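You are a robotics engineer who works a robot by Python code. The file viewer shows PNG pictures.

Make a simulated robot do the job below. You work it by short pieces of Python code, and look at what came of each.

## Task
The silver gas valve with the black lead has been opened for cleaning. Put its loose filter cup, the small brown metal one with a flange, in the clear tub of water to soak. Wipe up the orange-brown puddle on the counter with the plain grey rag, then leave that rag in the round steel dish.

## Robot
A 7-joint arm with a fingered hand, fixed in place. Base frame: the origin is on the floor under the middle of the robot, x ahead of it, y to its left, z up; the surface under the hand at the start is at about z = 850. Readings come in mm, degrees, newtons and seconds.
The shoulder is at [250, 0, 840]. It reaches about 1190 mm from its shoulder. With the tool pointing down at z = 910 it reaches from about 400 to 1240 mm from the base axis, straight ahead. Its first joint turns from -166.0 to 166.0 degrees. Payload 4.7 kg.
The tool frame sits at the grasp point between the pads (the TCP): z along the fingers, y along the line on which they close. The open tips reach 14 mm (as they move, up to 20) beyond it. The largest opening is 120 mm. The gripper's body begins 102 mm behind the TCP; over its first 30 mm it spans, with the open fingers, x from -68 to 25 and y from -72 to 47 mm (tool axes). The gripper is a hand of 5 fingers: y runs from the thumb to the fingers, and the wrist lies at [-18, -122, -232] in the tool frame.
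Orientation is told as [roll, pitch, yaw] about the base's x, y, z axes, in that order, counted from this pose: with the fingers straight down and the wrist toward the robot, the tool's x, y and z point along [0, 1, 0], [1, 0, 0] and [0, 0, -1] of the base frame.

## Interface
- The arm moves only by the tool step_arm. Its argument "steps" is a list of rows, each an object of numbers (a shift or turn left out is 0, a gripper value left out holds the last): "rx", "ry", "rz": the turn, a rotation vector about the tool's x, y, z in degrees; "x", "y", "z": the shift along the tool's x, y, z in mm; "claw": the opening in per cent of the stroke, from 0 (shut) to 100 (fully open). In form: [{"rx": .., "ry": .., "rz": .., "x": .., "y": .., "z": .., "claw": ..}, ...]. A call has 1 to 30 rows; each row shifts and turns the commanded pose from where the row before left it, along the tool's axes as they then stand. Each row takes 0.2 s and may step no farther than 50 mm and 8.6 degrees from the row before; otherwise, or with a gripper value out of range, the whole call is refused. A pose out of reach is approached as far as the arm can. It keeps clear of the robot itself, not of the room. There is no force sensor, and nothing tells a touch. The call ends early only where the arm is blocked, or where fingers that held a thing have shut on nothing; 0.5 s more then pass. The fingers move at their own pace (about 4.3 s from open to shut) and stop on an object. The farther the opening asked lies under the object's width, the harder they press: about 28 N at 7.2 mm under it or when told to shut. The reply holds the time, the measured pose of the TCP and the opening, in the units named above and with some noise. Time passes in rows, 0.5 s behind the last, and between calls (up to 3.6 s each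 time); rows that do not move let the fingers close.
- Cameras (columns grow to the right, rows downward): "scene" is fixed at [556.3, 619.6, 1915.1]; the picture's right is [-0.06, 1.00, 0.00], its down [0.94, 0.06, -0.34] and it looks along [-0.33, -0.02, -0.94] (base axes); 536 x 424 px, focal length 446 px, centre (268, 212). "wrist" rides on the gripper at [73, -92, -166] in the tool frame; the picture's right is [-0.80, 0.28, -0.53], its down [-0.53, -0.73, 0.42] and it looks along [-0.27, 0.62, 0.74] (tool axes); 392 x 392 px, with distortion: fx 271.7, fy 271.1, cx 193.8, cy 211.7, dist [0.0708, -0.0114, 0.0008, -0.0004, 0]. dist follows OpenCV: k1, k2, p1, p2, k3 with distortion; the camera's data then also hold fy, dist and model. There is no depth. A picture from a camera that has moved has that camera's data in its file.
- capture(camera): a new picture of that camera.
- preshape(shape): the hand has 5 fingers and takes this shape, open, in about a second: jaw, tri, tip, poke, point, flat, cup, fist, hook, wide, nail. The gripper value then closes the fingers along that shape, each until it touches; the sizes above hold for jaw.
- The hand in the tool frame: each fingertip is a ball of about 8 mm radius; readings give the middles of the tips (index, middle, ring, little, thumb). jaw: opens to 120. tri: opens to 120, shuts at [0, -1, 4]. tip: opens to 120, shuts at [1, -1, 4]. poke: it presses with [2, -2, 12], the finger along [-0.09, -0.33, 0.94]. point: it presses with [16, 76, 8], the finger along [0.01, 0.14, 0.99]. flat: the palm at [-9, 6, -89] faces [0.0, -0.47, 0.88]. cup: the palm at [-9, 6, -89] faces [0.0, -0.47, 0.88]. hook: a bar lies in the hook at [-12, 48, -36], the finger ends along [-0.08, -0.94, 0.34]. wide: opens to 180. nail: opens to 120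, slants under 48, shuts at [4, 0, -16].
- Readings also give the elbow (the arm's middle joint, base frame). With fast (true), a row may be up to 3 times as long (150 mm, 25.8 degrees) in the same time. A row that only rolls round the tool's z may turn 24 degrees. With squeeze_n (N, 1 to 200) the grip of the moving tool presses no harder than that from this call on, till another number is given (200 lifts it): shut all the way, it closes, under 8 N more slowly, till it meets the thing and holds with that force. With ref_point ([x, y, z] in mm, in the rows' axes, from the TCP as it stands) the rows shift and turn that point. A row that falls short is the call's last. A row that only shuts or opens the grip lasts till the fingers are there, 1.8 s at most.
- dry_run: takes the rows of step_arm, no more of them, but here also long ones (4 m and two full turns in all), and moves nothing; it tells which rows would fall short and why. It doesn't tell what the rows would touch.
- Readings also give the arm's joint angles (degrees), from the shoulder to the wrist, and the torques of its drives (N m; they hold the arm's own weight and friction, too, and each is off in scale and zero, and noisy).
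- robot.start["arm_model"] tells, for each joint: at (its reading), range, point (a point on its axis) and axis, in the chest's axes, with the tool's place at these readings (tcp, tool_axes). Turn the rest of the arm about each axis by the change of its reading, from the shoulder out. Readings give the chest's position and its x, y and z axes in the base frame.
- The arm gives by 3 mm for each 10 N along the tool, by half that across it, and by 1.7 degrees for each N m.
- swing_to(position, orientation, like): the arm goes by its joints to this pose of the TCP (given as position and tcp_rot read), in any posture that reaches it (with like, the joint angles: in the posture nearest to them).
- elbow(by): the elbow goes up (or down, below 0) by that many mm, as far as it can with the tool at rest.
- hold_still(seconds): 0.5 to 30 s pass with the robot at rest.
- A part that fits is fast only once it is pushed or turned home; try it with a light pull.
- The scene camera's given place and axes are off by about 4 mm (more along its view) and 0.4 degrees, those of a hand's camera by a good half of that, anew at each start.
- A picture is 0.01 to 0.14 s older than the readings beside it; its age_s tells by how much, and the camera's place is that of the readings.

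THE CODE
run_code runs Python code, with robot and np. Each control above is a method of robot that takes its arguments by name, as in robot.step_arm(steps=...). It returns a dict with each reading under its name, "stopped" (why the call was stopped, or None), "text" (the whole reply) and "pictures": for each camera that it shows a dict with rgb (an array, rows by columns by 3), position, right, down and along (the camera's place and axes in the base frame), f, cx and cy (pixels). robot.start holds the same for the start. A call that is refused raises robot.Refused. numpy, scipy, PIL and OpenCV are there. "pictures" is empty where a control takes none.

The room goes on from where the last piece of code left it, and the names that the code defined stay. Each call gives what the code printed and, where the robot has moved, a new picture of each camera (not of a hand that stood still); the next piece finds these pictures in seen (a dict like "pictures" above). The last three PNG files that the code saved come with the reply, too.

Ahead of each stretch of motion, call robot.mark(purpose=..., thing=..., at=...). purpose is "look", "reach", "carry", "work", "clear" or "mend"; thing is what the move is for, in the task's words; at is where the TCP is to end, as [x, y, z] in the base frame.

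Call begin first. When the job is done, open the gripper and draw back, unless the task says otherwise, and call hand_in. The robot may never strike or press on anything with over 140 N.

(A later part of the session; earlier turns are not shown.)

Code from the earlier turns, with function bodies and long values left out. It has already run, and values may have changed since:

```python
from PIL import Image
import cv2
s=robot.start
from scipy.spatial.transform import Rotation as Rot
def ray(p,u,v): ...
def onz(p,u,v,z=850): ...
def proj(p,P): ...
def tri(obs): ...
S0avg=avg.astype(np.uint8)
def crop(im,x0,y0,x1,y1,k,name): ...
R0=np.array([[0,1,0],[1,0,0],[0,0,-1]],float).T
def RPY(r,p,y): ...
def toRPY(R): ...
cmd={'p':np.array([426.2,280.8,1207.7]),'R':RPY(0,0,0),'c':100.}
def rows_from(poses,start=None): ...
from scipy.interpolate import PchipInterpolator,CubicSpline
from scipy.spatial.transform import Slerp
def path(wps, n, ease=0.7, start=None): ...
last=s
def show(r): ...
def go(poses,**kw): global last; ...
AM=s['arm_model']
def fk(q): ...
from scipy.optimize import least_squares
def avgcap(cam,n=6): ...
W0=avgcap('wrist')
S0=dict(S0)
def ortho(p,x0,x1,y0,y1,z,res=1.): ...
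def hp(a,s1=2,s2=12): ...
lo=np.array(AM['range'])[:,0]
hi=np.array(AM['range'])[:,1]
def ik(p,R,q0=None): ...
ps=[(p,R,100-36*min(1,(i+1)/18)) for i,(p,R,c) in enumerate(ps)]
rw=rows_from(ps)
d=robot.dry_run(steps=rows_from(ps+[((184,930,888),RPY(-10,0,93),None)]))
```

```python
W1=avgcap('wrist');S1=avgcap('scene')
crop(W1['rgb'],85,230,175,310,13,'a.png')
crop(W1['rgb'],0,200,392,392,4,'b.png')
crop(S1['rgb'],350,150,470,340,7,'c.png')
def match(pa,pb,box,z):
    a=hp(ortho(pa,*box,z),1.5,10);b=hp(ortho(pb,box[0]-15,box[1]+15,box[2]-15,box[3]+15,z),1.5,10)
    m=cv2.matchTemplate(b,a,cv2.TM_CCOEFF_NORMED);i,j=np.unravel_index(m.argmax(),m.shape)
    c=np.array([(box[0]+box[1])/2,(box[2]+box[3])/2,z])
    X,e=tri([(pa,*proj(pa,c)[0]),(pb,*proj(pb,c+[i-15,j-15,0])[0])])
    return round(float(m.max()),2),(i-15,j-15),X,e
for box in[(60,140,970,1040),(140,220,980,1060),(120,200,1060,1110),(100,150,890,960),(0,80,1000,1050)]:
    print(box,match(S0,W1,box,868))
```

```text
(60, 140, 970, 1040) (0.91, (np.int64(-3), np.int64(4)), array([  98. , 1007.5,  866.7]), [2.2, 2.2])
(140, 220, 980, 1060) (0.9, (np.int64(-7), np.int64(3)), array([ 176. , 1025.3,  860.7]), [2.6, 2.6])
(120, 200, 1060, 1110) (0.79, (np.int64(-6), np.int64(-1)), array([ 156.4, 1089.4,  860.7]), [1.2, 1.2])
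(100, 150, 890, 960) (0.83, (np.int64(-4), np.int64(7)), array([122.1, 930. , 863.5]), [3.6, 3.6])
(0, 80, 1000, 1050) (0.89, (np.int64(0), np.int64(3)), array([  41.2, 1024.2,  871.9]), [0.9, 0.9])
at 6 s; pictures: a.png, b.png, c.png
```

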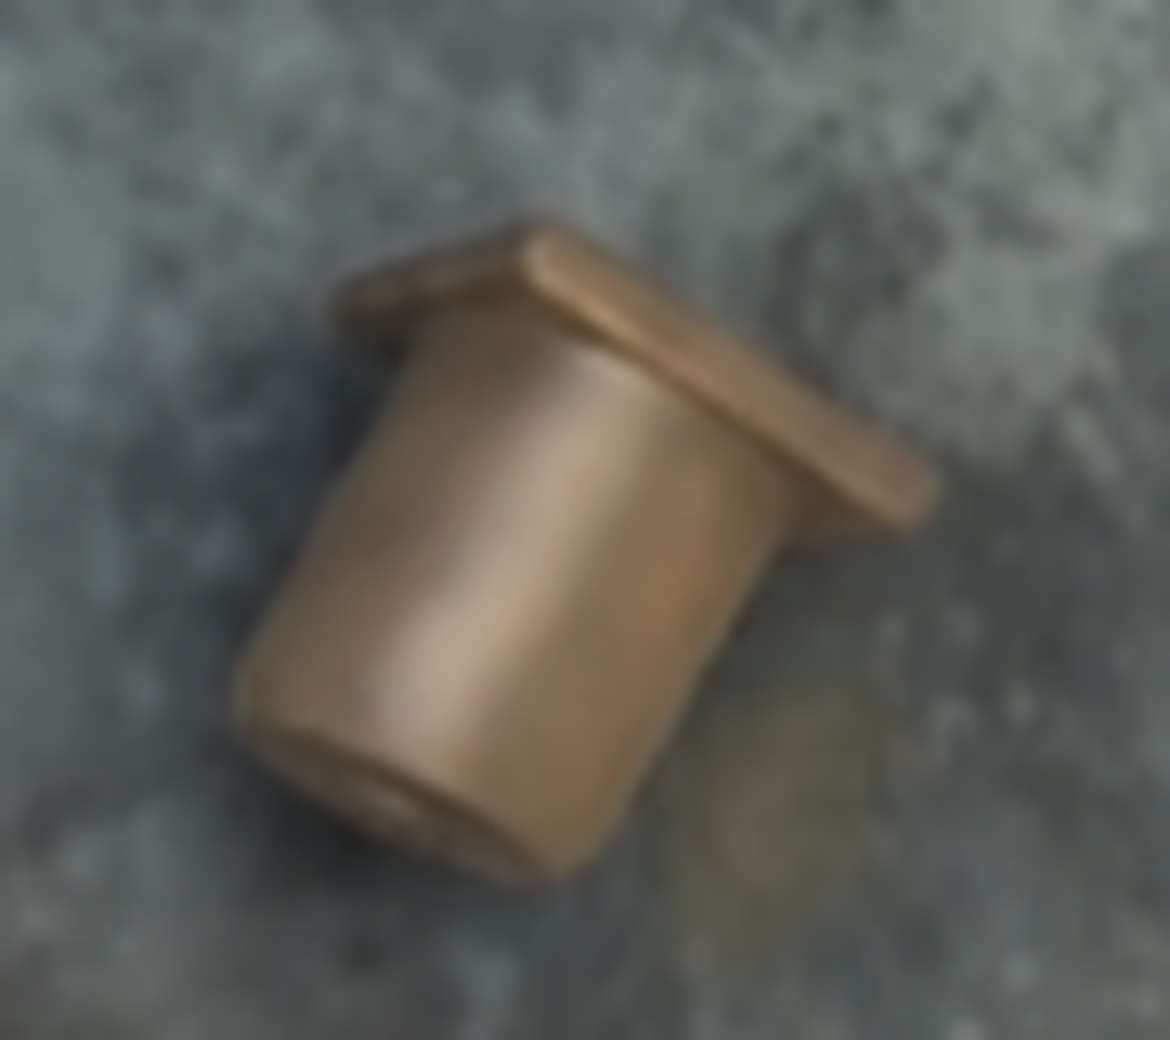

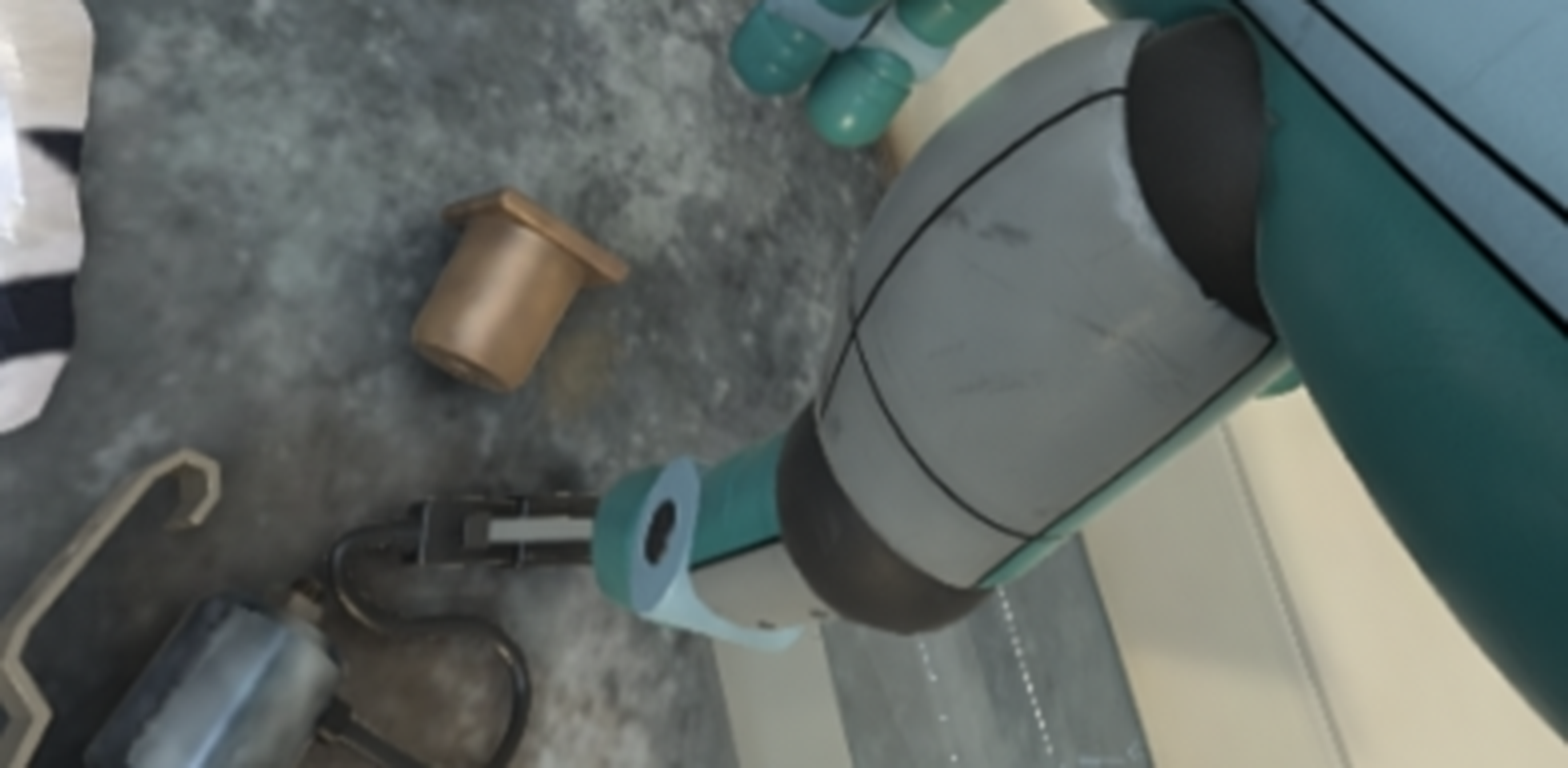

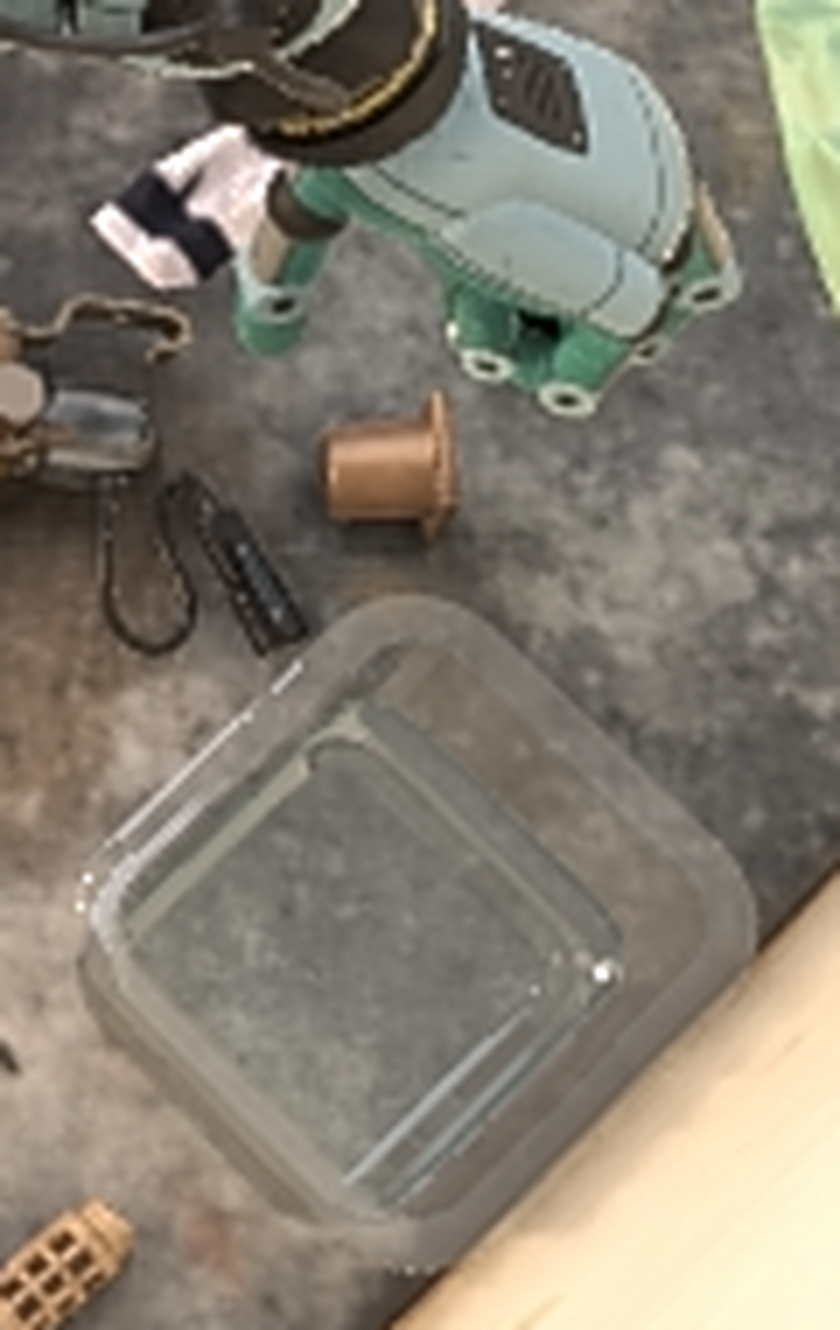

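```python
def handmask():
    m=np.zeros((392,392),np.uint8)
    cv2.fillPoly(m,[np.array([(392,150),(290,122),(250,140),(170,205),(190,260),(185,305),(135,320),(125,392),(392,392)])],1);return m
HM=handmask()
def matches(pa,pb,centers,z=866,h=25,thr=0.7):
    out=[]
    for cx,cy in centers:
        cor=np.array([[cx+a*(h+8),cy+b*(h+8),z] for a in(-1,0,1) for b in(-1,0,1)])
        if ((cor-pb['position'])@pb['along']).min()<50:continue
        ub=proj(pb,cor);ua=proj(pa,cor)
        H,Wd=pa['rgb'].shape[:2]
        if ub.min()<2 or ub.max()>389 or ua.min()<2 or ua[:,0].max()>Wd-3 or ua[:,1].max()>H-3:continue
        if HM[ub[:,1].astype(int),ub[:,0].astype(int)].any():continue
        if 'dist' in pa and HM[ua[:,1].astype(int),ua[:,0].astype(int)].any():continue
        A=ortho(pa,cx-h,cx+h,cy-h,cy+h,z)
        sat=A.max(2).astype(int)-A.min(2)
        if np.percentile(sat,99)>45 or A.mean(2).min()<45 or A.mean(2).max()>205:continue
        a=hp(A,1.5,10);b=hp(ortho(pb,cx-h-15,cx+h+15,cy-h-15,cy+h+15,z),1.5,10)
        m=cv2.matchTemplate(b,a,cv2.TM_CCOEFF_NORMED);i,j=np.unravel_index(m.argmax(),m.shape)
        if m.max()<thr or i in(0,30) or j in(0,30):continue
        di=.5*(m[i-1,j]-m[i+1,j])/(m[i-1,j]-2*m[i,j]+m[i+1,j]);dj=.5*(m[i,j-1]-m[i,j+1])/(m[i,j-1]-2*m[i,j]+m[i,j+1])
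        c=np.array([cx,cy,z],float)
        out.append((pa,proj(pa,c)[0],pb,proj(pb,c+[i+di-15,j+dj-15,0])[0],float(m.max())))
    return out
grid=[(x,y) for x in range(-200,700,30) for y in range(100,1250,30)]
Sm=dict(S1)
M=matches(S0,W1,grid)+matches(S1,W0,grid,thr=.6)
print(len(M),sum(m[2] is W0 for m in M))
def corr(p,x):
    v=x[6:12] if 'dist' in p else x[0:6]
    B=np.stack([p['right'],p['down'],p['along']],1);B2=B@Rot.from_rotvec(v[3:],degrees=True).as_matrix()
    q=dict(p);q['position']=p['position']+B@v[:3];q['right'],q['down'],q['along']=B2.T;return q
known=[]
def tipw(r,i): return np.array(r['position'])+RPY(*r['tcp_rot'])@np.array(r['fingertips'][i])
for i in range(5):print(i,proj(W1,tipw(last,i)),proj(S1,tipw(last,i)))
def fit():
    def f(x):
        cache={}
        def C(p):
            if id(p) not in cache:cache[id(p)]=corr(p,x)
            return cache[id(p)]
        r=[x[0:3]/[3,3,6],x[3:6]/.35,x[6:9]/[1.8,1.8,3],x[9:12]/.22]
        for pa,ua,pb,ub,w in M:r.append((onz(C(pa),*ua,x[12])-onz(C(pb),*ub,x[12]))[:2]/1.5)
        for p,P,uv,sg in known:r.append((proj(C(p),P)[0]-uv)/sg)
        return np.concatenate(r)
    r=least_squares(f,np.r_[np.zeros(12),866.],loss='soft_l1',diff_step=None)
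    print(np.round(r.x,2).tolist(),'sd',np.sqrt(np.diag(np.linalg.inv(r.jac.T@r.jac))),'rms',np.sqrt(np.mean(r.fun[12:]**2))*1.5);return r.x
X=fit()
Sc,Wc=corr(S0,X),corr(W1,X)
print(tri([(Sc,412,205.9),(Wc,126.4,248)]),tri([(Sc,414,221.3),(Wc,154.9,267.6)]),tri([(Sc,395.6,216.8),(Wc,114.5,291)]))
def plane(p,a,b):
    o,d1=ray(p,*a);o,d2=ray(p,*b);n=np.cross(d1,d2);return o,n/np.linalg.norm(n)
def hit(p,uv,pl):
    o,d=ray(p,*uv);return o+d*((pl[0]-o)@pl[1])/(d@pl[1])
pl=plane(Sc,(350+325/7-.5,150+622/7-.5),(350+100/7-.5,150+845/7-.5))
print(hit(Wc,(712/4-.5,200+645/4-.5),pl),hit(Wc,(738/4-.5,200+766/4-.5),pl))
```

```text
63 45
0 [[192.8 218.6]] [[432.8 194.4]]
1 [[212.  230.7]] [[434.6 202.3]]
2 [[291.1 277.9]] [[420.8 192.5]]
3 [[321.3 290.2]] [[421.9 196. ]]
4 [[163.8 341.1]] [[390.8 197.9]]
[1.53, 0.8, -3.21, -0.26, 0.26, 0.06, -0.45, 0.56, -1.37, -0.0, -0.03, 0.03, 847.74] sd [3.1 2.9 4.5 0.2 0.2 0.2 1.6 1.6 2.7 0.2 0.2 0.2 4.2] rms 0.267082164380091
(array([161.6, 958.2, 890.3]), [0.9, 0.9]) (array([201.7, 960.4, 891.1]), [0.4, 0.4]) (array([183.3, 923.9, 864.5]), [0.5, 0.5])
[271.2 891.9 893.5] [291.8 872.3 892.2]
at 6 s; pictures: none, as the robot has not moved
```

```python
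robot.mark(purpose='reach',thing='filter cup',at=[182,943,874])
go(path([((180,938,940),(-9,0,93),56),((181.7,943,874),(-8,0,93),53)],9))
W2=avgcap('wrist');crop(W2['rgb'],80,150,320,392,5,'a.png')
```

```text
{'stopped': None, 'time': 8.3, 'position': [181.9, 942.6, 873.3], 'tcp_rot': [-8.2, 0.1, 93.2], 'grip_width': 64.3, 'fingertips': [[9.9, 39.9, 5.1], [-10.9, 40.5, 5.1], [-29.9, -9.6, -64.8], [-43.4, -10.1, -74.5], [0.1, -41.3, 4.0]], 'joint angles': [-95.4, 45.0, 6.3, 47.6, -11.3, 44.7, 4.9], 'joint torques': [-1.0, -43.18, -29.68, -15.93, -0.19, -1.38, 0.15], 'elbow': [214.3, 388.1, 1130.5]}
cmd [181.7 943.  874. ] [-8.  0. 93.] err [ 0.2 -0.4 -0.7]
at 8 s; pictures: scene, wrist, a.png
```

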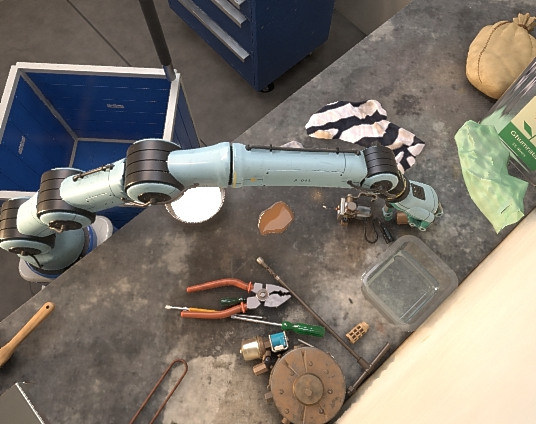

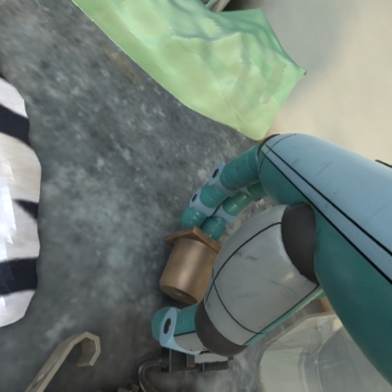

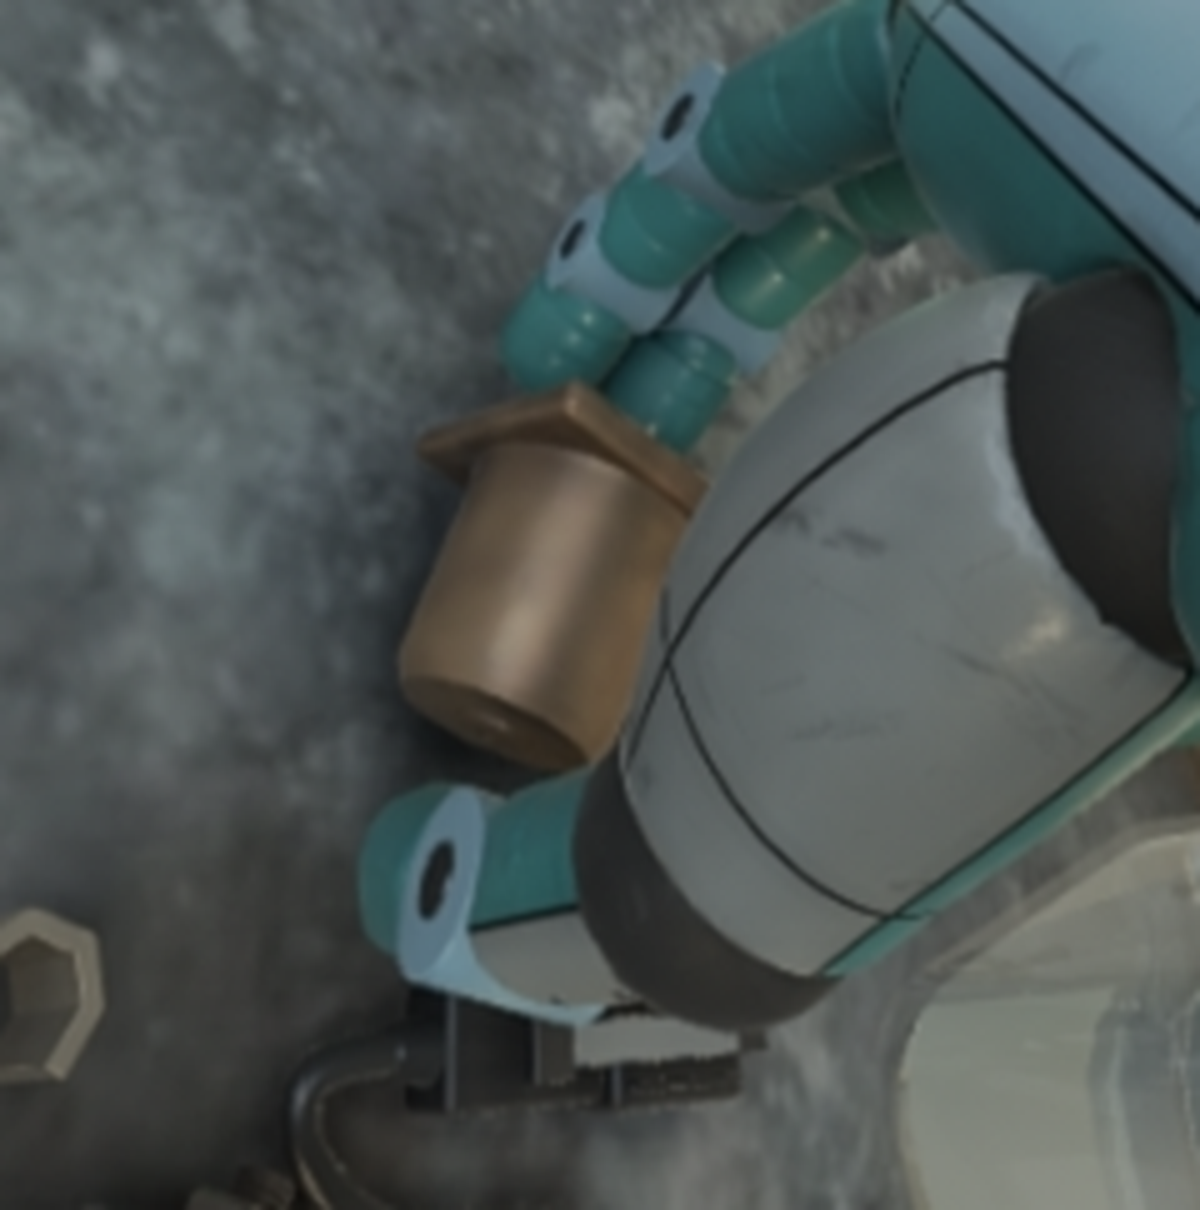

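```python
M+=matches(S0,W2,grid,z=855)+matches(W1,W2,grid,z=850)
print(len(M));X=fit()
Sc,Wc,Wd=corr(S0,X),corr(W1,X),corr(W2,X)
print(tri([(Sc,412,205.9),(Wc,126.4,248),(Wd,80+573/5-.5,150+397/5-.5)]),tri([(Sc,395.6,216.8),(Wc,114.5,291),(Wd,80+495/5-.5,150+720/5-.5)]))
for i in(0,1,4):print(tipw(last,i))
crop(W2['rgb'],240,280,392,392,8,'a.png')
from PIL import ImageDraw
def gridimg(p,x0,x1,y0,y1,z,k=4,step=20):
    im=Image.fromarray(ortho(p,x0,x1,y0,y1,z,1/k));d=ImageDraw.Draw(im)
    for x in range(int(np.ceil(x0/step)*step),x1,step):
        d.text((0,(x-x0)*k),str(x),fill=(255,255,0))
        for y in range(int(np.ceil(y0/step)*step),y1,step):d.ellipse([(y-y0)*k-1,(x-x0)*k-1,(y-y0)*k+1,(x-x0)*k+1],fill=(0,255,255))
    for y in range(int(np.ceil(y0/step)*step),y1,step):d.text(((y-y0)*k,0),str(y),fill=(255,255,0))
    return im
gridimg(Sc,220,480,790,1080,900).save('b.png')
```

```text
87
[1.71, -0.06, -1.13, -0.19, 0.17, 0.1, -0.66, 2.39, -3.55, 0.1, 0.07, 0.08, 852.15] sd [3.1 2.7 4.  0.2 0.2 0.2 1.6 1.8 3.  0.2 0.1 0.2 3.4] rms 0.3246305481545949
(array([160.9, 955. , 894. ]), [1.1, 0.6, 0.5]) (array([182.7, 921.1, 868.9]), [1.1, 0.2, 1.1])
[170.6 981.9 866.8]
[191.1 983.7 869.7]
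[184.7 901.4 869.4]
at 8 s; pictures: a.png, b.png
```

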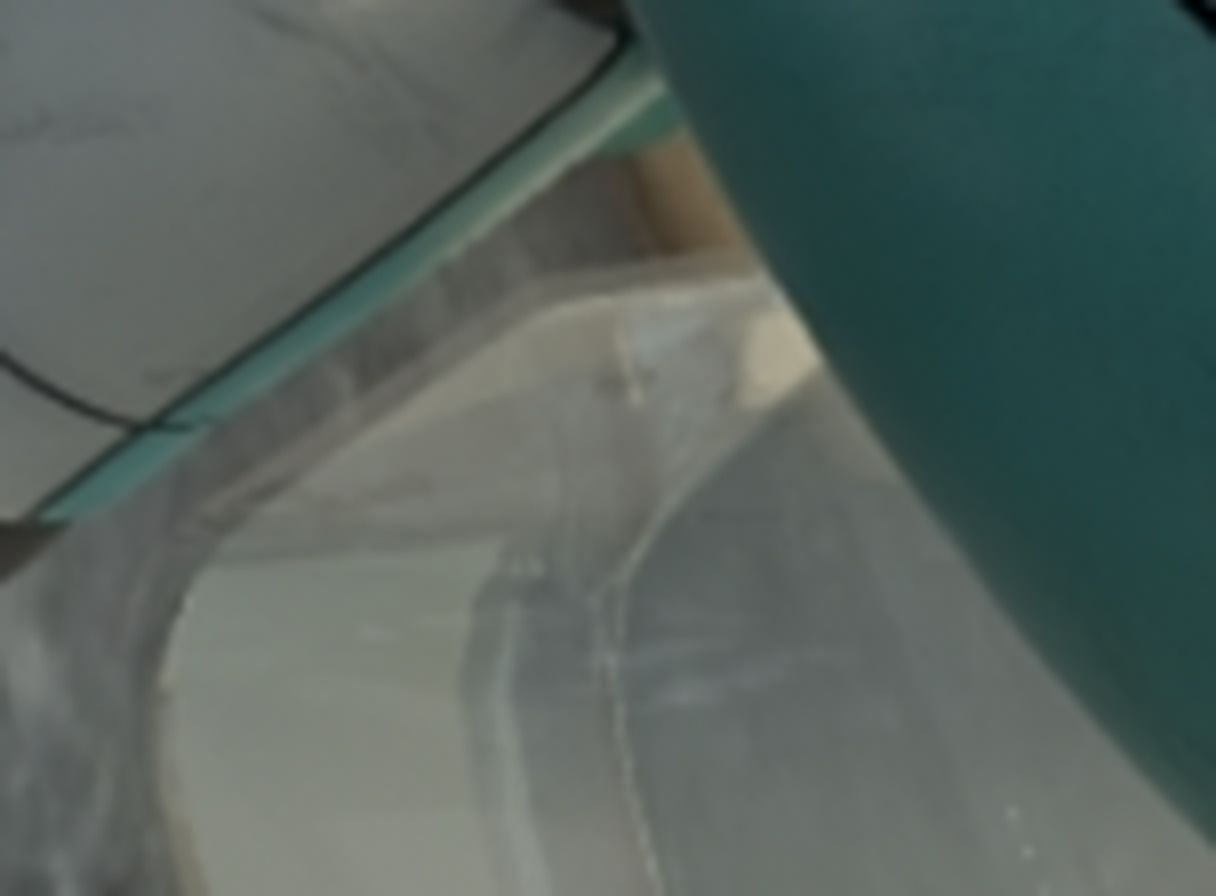

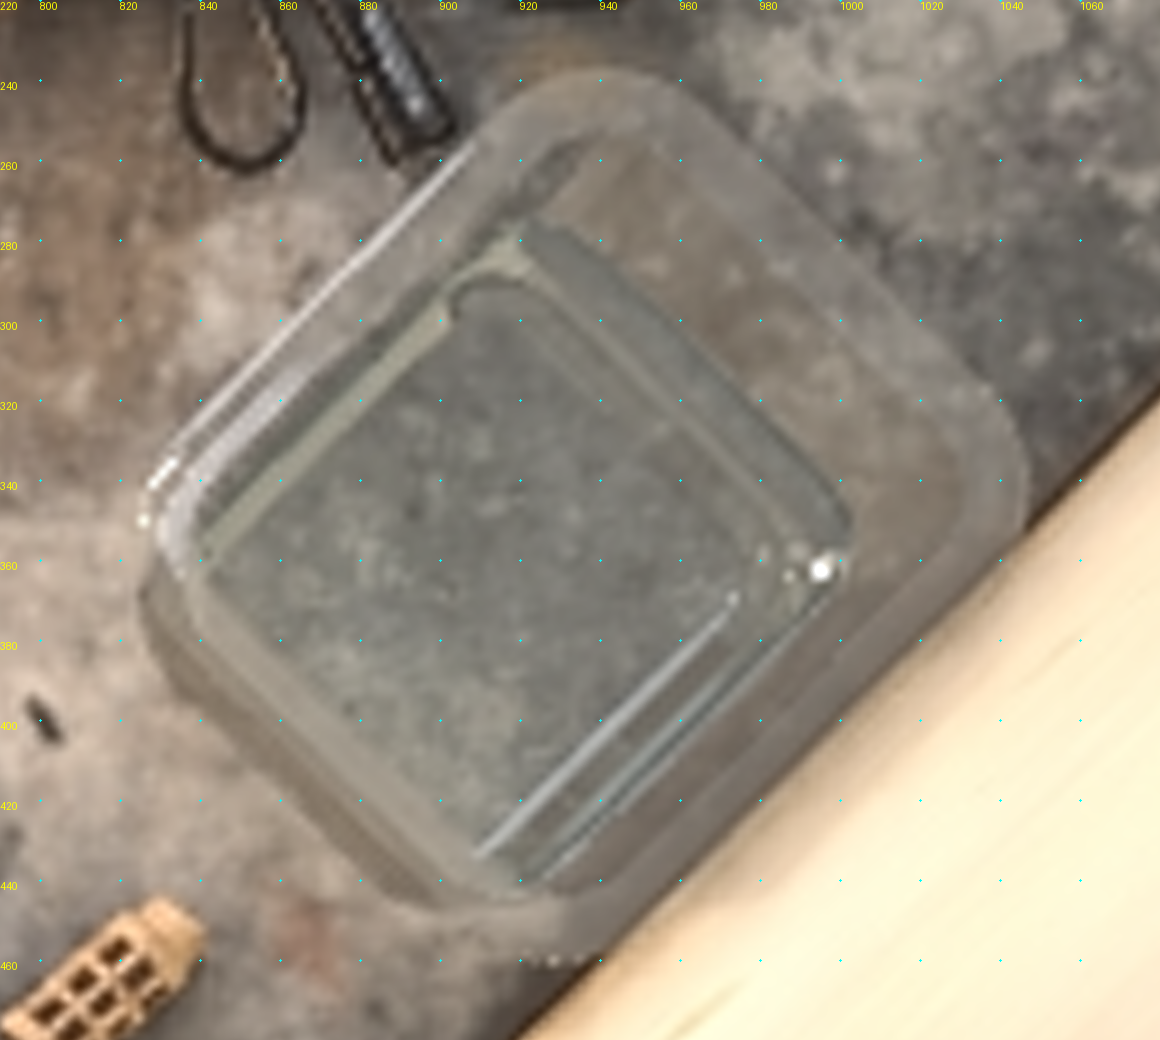

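```python
p1=np.array([177.8,918,999.6]);R1=RPY(-10.3,-.2,93.2)
for uv,xt in[((430.6,206.6),-58),((418.8,201.6),-54),((450.5,191.5),-19),((442,199.5),-19)]:
    print(R1.T@(hit(Sc,uv,(p1+R1[:,0]*xt,R1[:,0]))-p1))
r=robot.step_arm(steps=[{'claw':0}],squeeze_n=12);cmd['c']=0;last=r;show(r)
```

```text
[-58.   17.6 -50.3]
[-54.   -9.8 -63.5]
[-19.   67.6 -46.4]
[-19.   60.7 -14.1]
{'stopped': None, 'time': 10.6, 'position': [182.0, 943.0, 873.2], 'tcp_rot': [-8.2, 0.1, 93.0], 'grip_width': 34.9, 'fingertips': [[11.2, 25.8, 4.9], [-9.7, 23.2, 4.0], [-29.0, -7.9, -74.6], [-42.6, -8.6, -80.7], [-0.5, -28.5, 2.8]], 'joint angles': [-95.4, 45.1, 6.3, 47.6, -11.3, 44.7, 4.9], 'joint torques': [-1.31, -42.77, -29.24, -15.13, -0.02, -1.33, 0.09], 'elbow': [214.3, 388.1, 1130.5]}
at 11 s; pictures: scene, wrist
```

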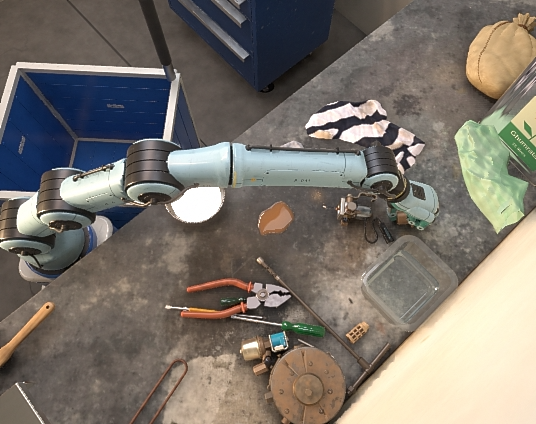

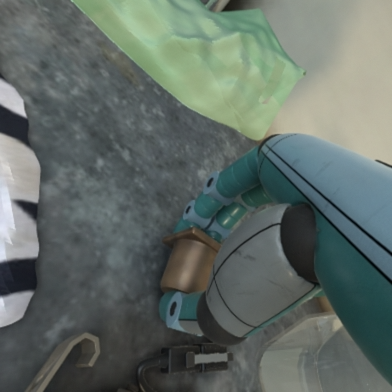

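```python
robot.mark(purpose='carry',thing='filter cup',at=[349,919,884])
go(path([((184,941,945),(-8,0,93),None),((225,935,992),(-8,0,92),None),((315,923,995),(-7,0,90),None),((349,919,965),(-6,0,90),None)],14))
W3=avgcap('wrist');S3=avgcap('scene');crop(W3['rgb'],0,100,392,392,3,'a.png');crop(S3['rgb'],340,200,480,340,7,'b.png')
```

```text
{'stopped': None, 'time': 14.0, 'position': [347.6, 919.8, 964.3], 'tcp_rot': [-6.3, 0.1, 90.1], 'grip_width': 34.3, 'fingertips': [[11.2, 25.8, 4.9], [-9.7, 21.6, 4.3], [-30.4, -5.1, -78.4], [-44.8, -7.2, -83.5], [0.1, -27.7, 2.8]], 'joint angles': [-83.6, 42.4, 3.1, 45.2, -1.4, 51.8, -8.1], 'joint torques': [-0.57, -42.25, -29.3, -15.87, 0.04, -1.57, 0.12], 'elbow': [292.9, 369.4, 1159.4]}
cmd [349. 919. 965.] [-6.  0. 90.] err [-1.4  0.8 -0.7]
at 14 s; pictures: scene, wrist, a.png, b.png
```

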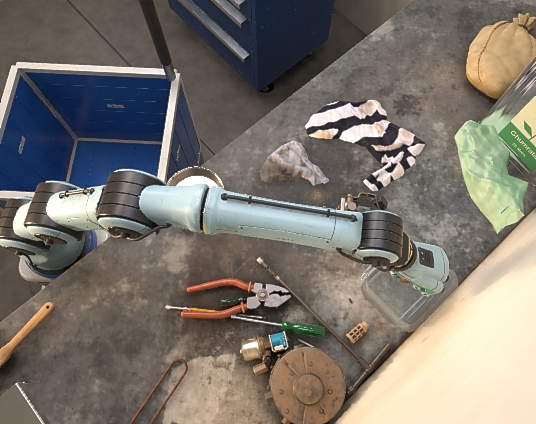

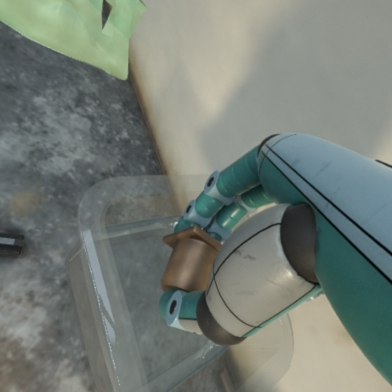

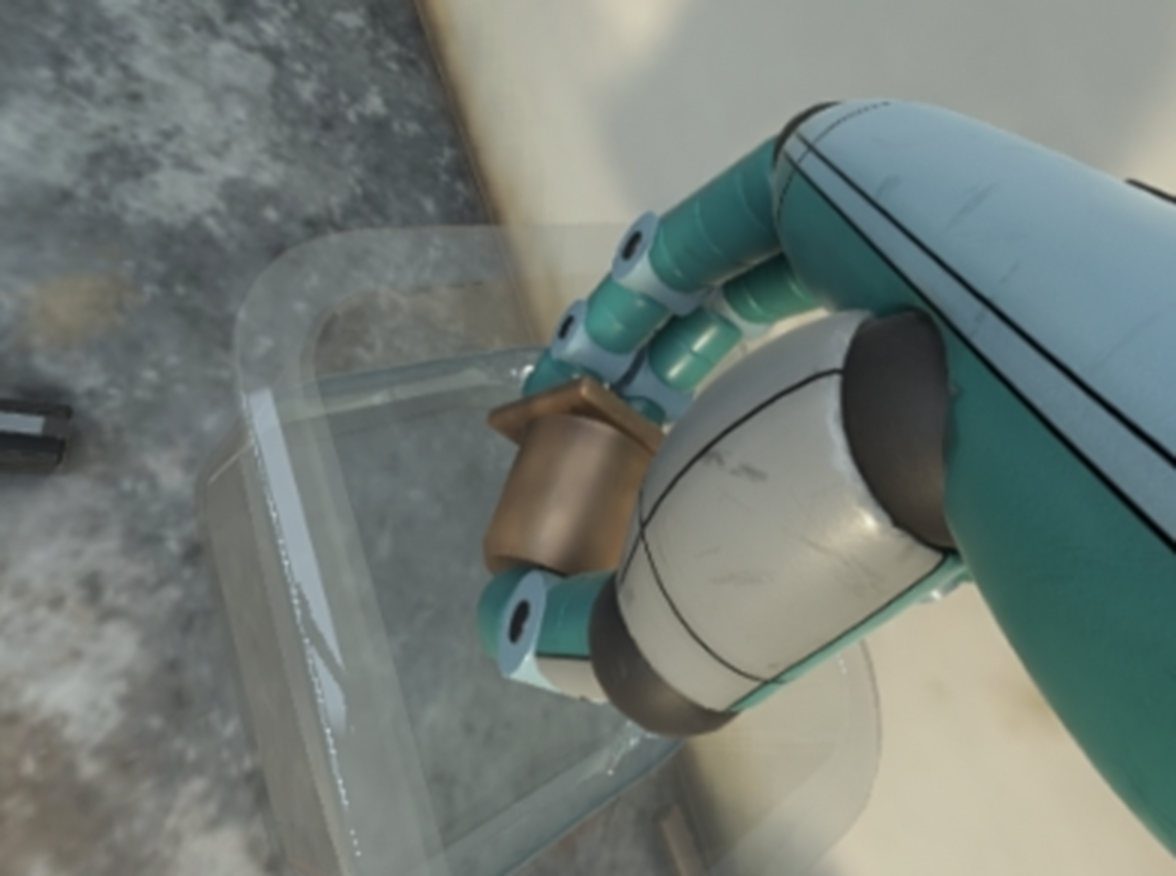

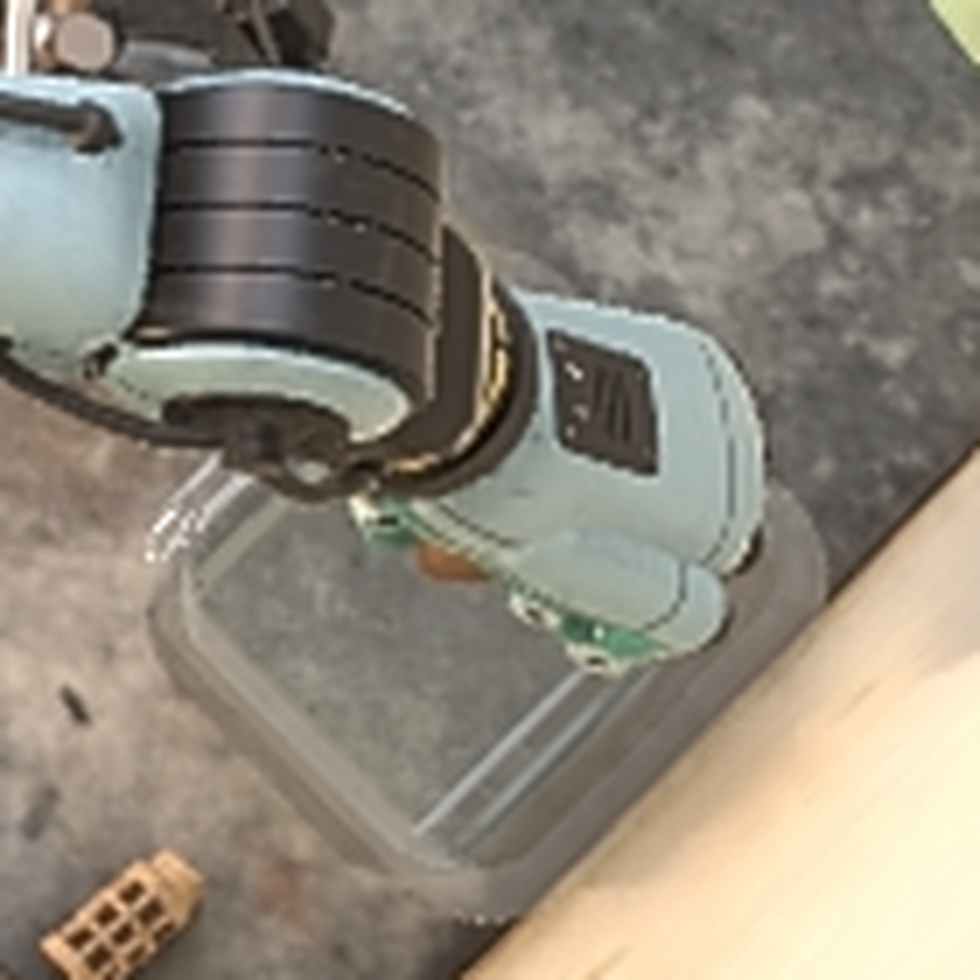

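```python
We=corr(W3,X)
rim900=np.array([(237,940),(242,925),(255,908),(290,874),(335,831),(350,825),(458,922),(460,932),(452,950),(400,1002),(355,1045),(340,1047),(322,1040),(285,1000),(245,961)],float)
inn900=np.array([(253,942),(262,922),(300,884),(343,840),(360,838),(400,872),(441,915),(443,930),(425,955),(355,1027),(340,1031),(326,1025),(290,988)],float)
im=Image.fromarray(W3['rgb']).resize((1176,1176),Image.BICUBIC);d=ImageDraw.Draw(im)
for z,col in[(910,'red'),(925,'yellow'),(940,'cyan')]:
    for q in np.r_[rim900,inn900]:
        P=onz(Sc,*proj(Sc,[q[0],q[1],900])[0],z);u,v=(proj(We,P)[0]+.5)*3;d.ellipse([u-3,v-3,u+3,v+3],fill=col)
im.save('a.png')
```

```text
at 14 s; pictures: a.png
```

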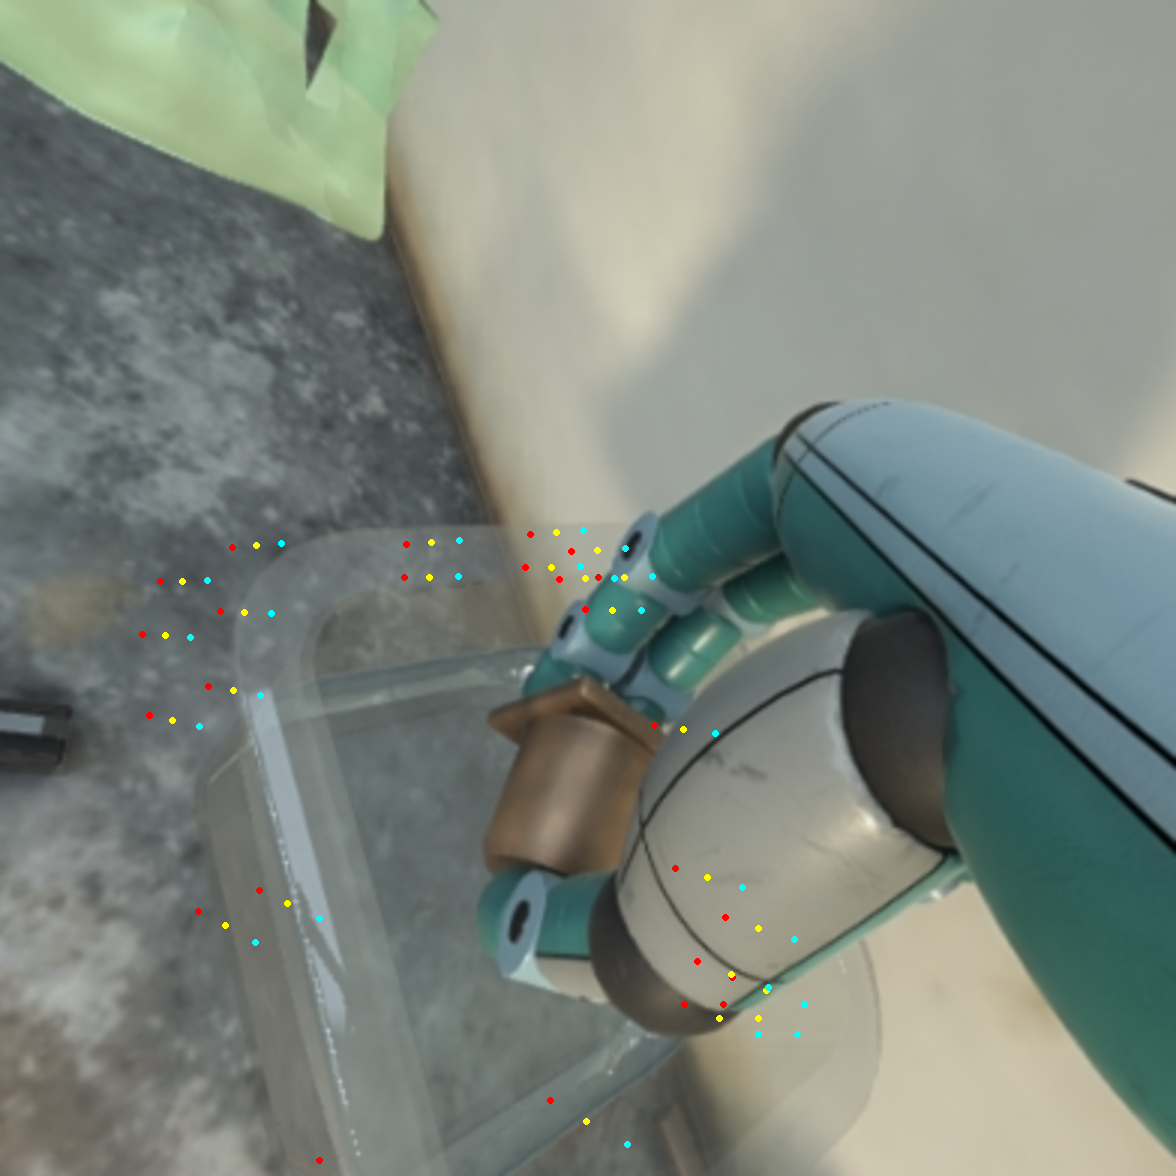

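```python
im=Image.fromarray(W3['rgb']).resize((1176,1176),Image.BICUBIC);d=ImageDraw.Draw(im)
for z,col in[(955,'red'),(965,'yellow'),(975,'cyan')]:
    for q in np.r_[rim900,inn900]:
        P=onz(Sc,*proj(Sc,[q[0],q[1],900])[0],z);u,v=(proj(We,P)[0]+.5)*3;d.ellipse([u-3,v-3,u+3,v+3],fill=col)
im.save('a.png')
print(np.array([onz(Sc,*proj(Sc,[q[0],q[1],900])[0],965) for q in inn900]))
a=S0['rgb'][220:340,340:480];b=S3['rgb'][220:340,340:480]
Image.fromarray(np.hstack([a,b,np.clip(128+3*(a.astype(int)-b),0,255).astype(np.uint8)])).resize((420*4,480),Image.BICUBIC).save('b.png')
Image.fromarray(np.hstack([np.array(gridimg(Sc,240,480,790,1040,965,3)),np.array(gridimg(We,240,480,790,1040,965,3))])).save('c.png')
```

```text
[[ 272.4  921.5  965. ]
 [ 280.9  902.8  965. ]
 [ 316.4  867.2  965. ]
 [ 356.7  826.   965. ]
 [ 372.6  824.2  965. ]
 [ 410.   856.   965. ]
 [ 448.4  896.2  965. ]
 [ 450.3  910.3  965. ]
 [ 433.4  933.7  965. ]
 [ 367.9 1001.1  965. ]
 [ 353.9 1004.8  965. ]
 [ 340.8  999.2  965. ]
 [ 307.1  964.6  965. ]]
at 14 s; pictures: a.png, b.png, c.png
```

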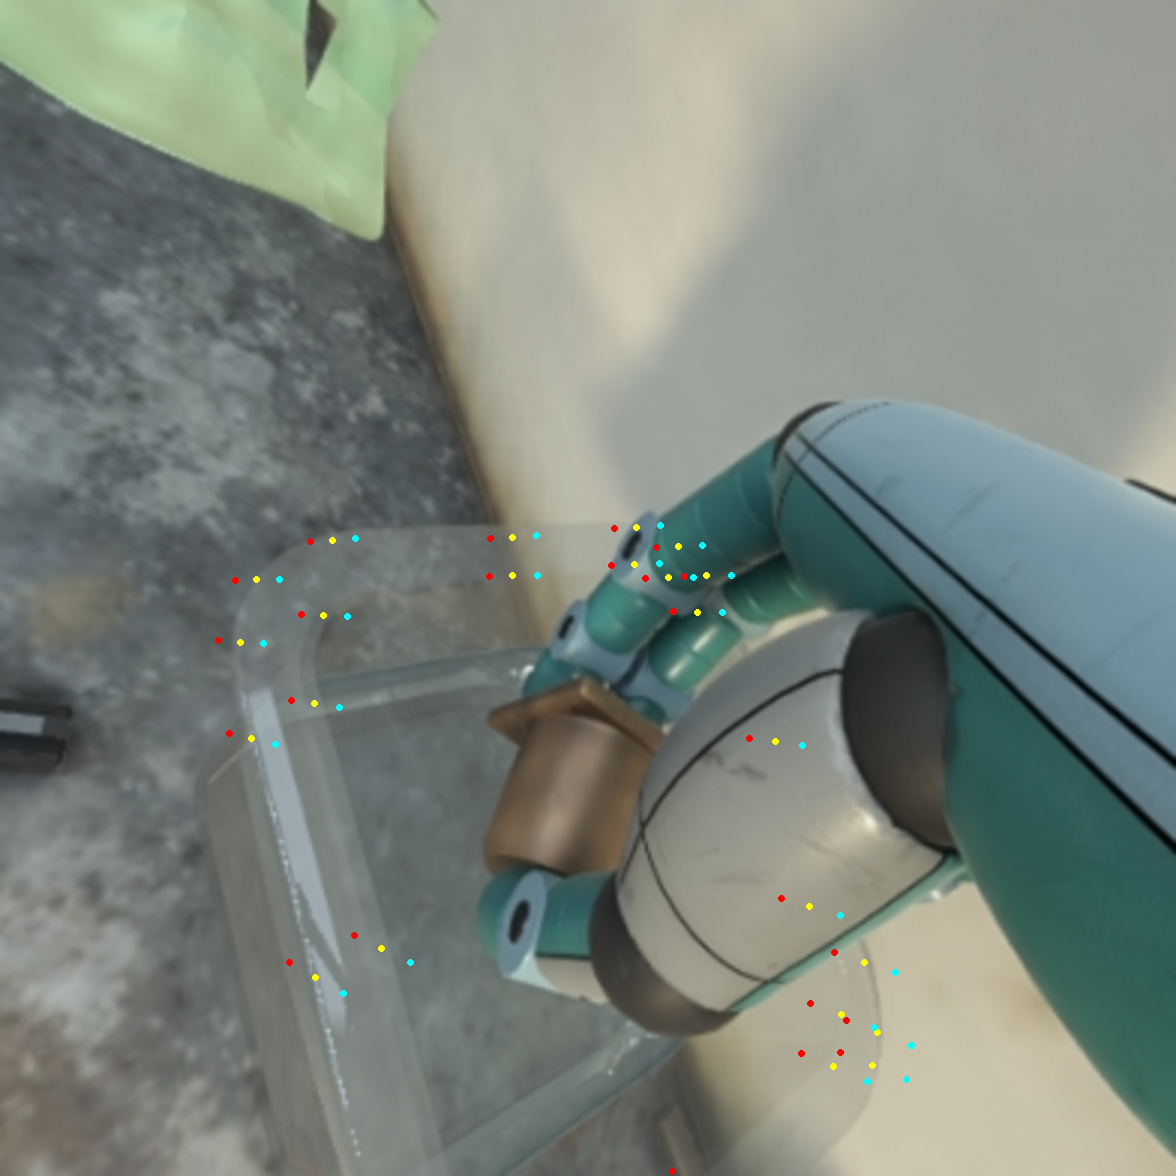

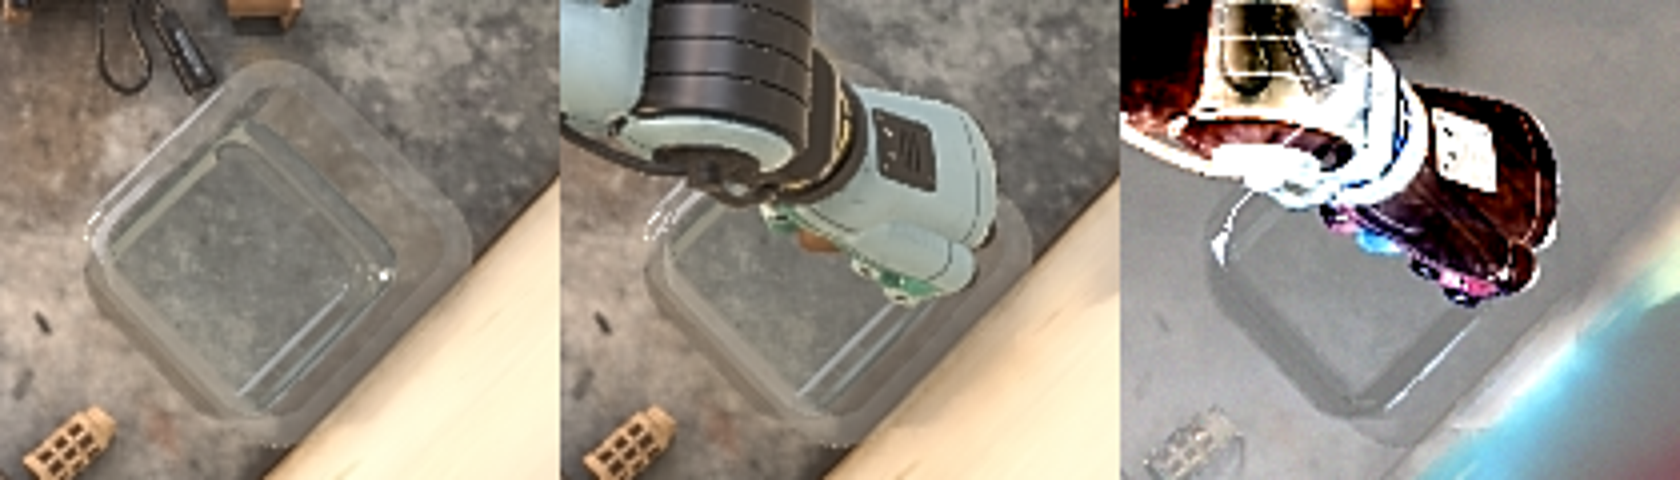

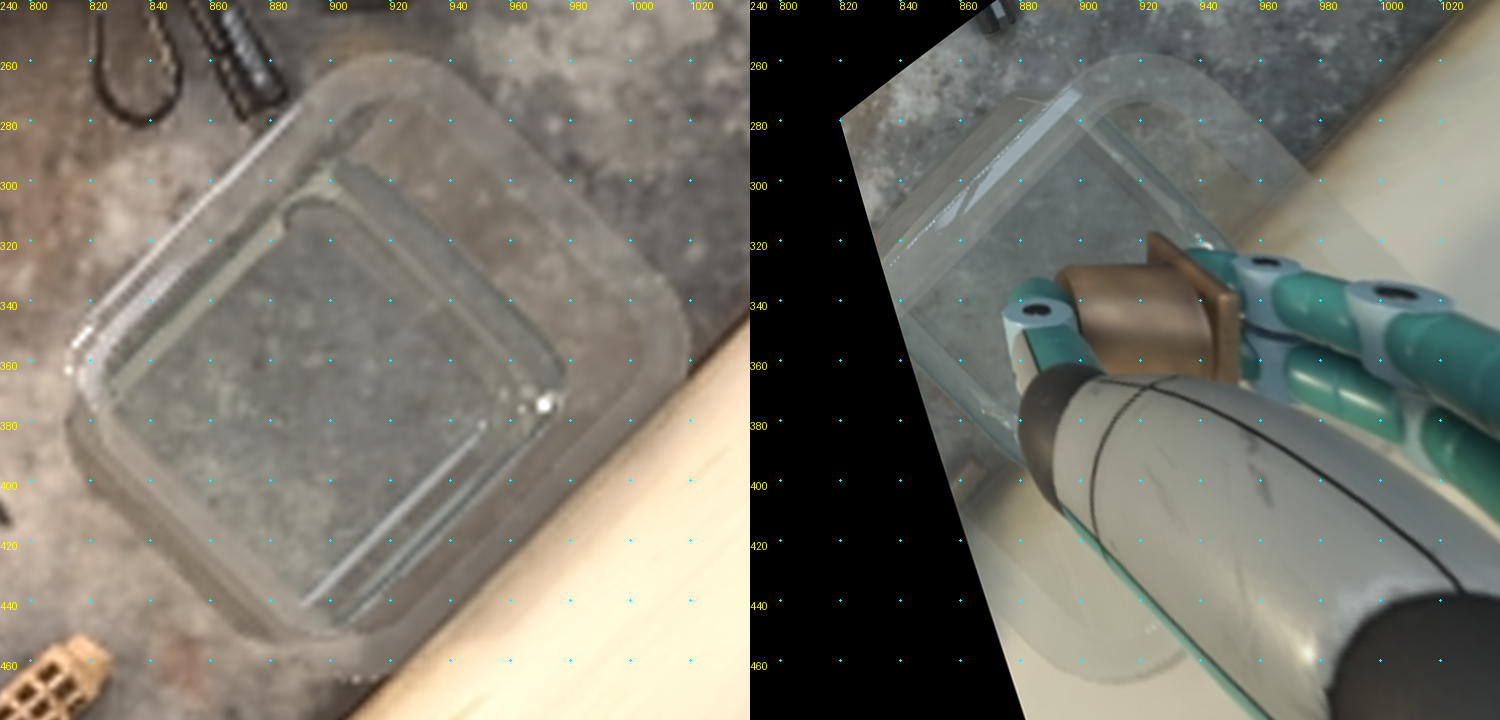

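```python
robot.mark(purpose='carry',thing='filter cup',at=[359,904,886])
go(path([((357,906,932),(-6,0,110),None),((359,904,886),(-6,0,114),None)],10))
W4=avgcap('wrist');S4=avgcap('scene');crop(W4['rgb'],0,100,392,392,3,'a.png');crop(S4['rgb'],340,200,480,340,7,'b.png')
```

```text
{'stopped': None, 'time': 16.6, 'position': [358.5, 903.9, 884.1], 'tcp_rot': [-6.1, -0.1, 114.0], 'grip_width': 33.7, 'fingertips': [[11.2, 25.8, 4.9], [-9.8, 20.8, 3.8], [-30.4, -5.1, -78.4], [-44.8, -7.2, -83.5], [-2.4, -28.4, 2.8]], 'joint angles': [-79.1, 40.6, 8.6, 51.1, 21.8, 47.5, -47.2], 'joint torques': [-1.16, -40.71, -29.33, -15.8, 0.83, -1.17, 0.13], 'elbow': [322.5, 363.8, 1153.6]}
cmd [359. 904. 886.] [ -6.  -0. 114.] err [-0.5 -0.1 -1.9]
at 17 s; pictures: scene, wrist, a.png, b.png
```

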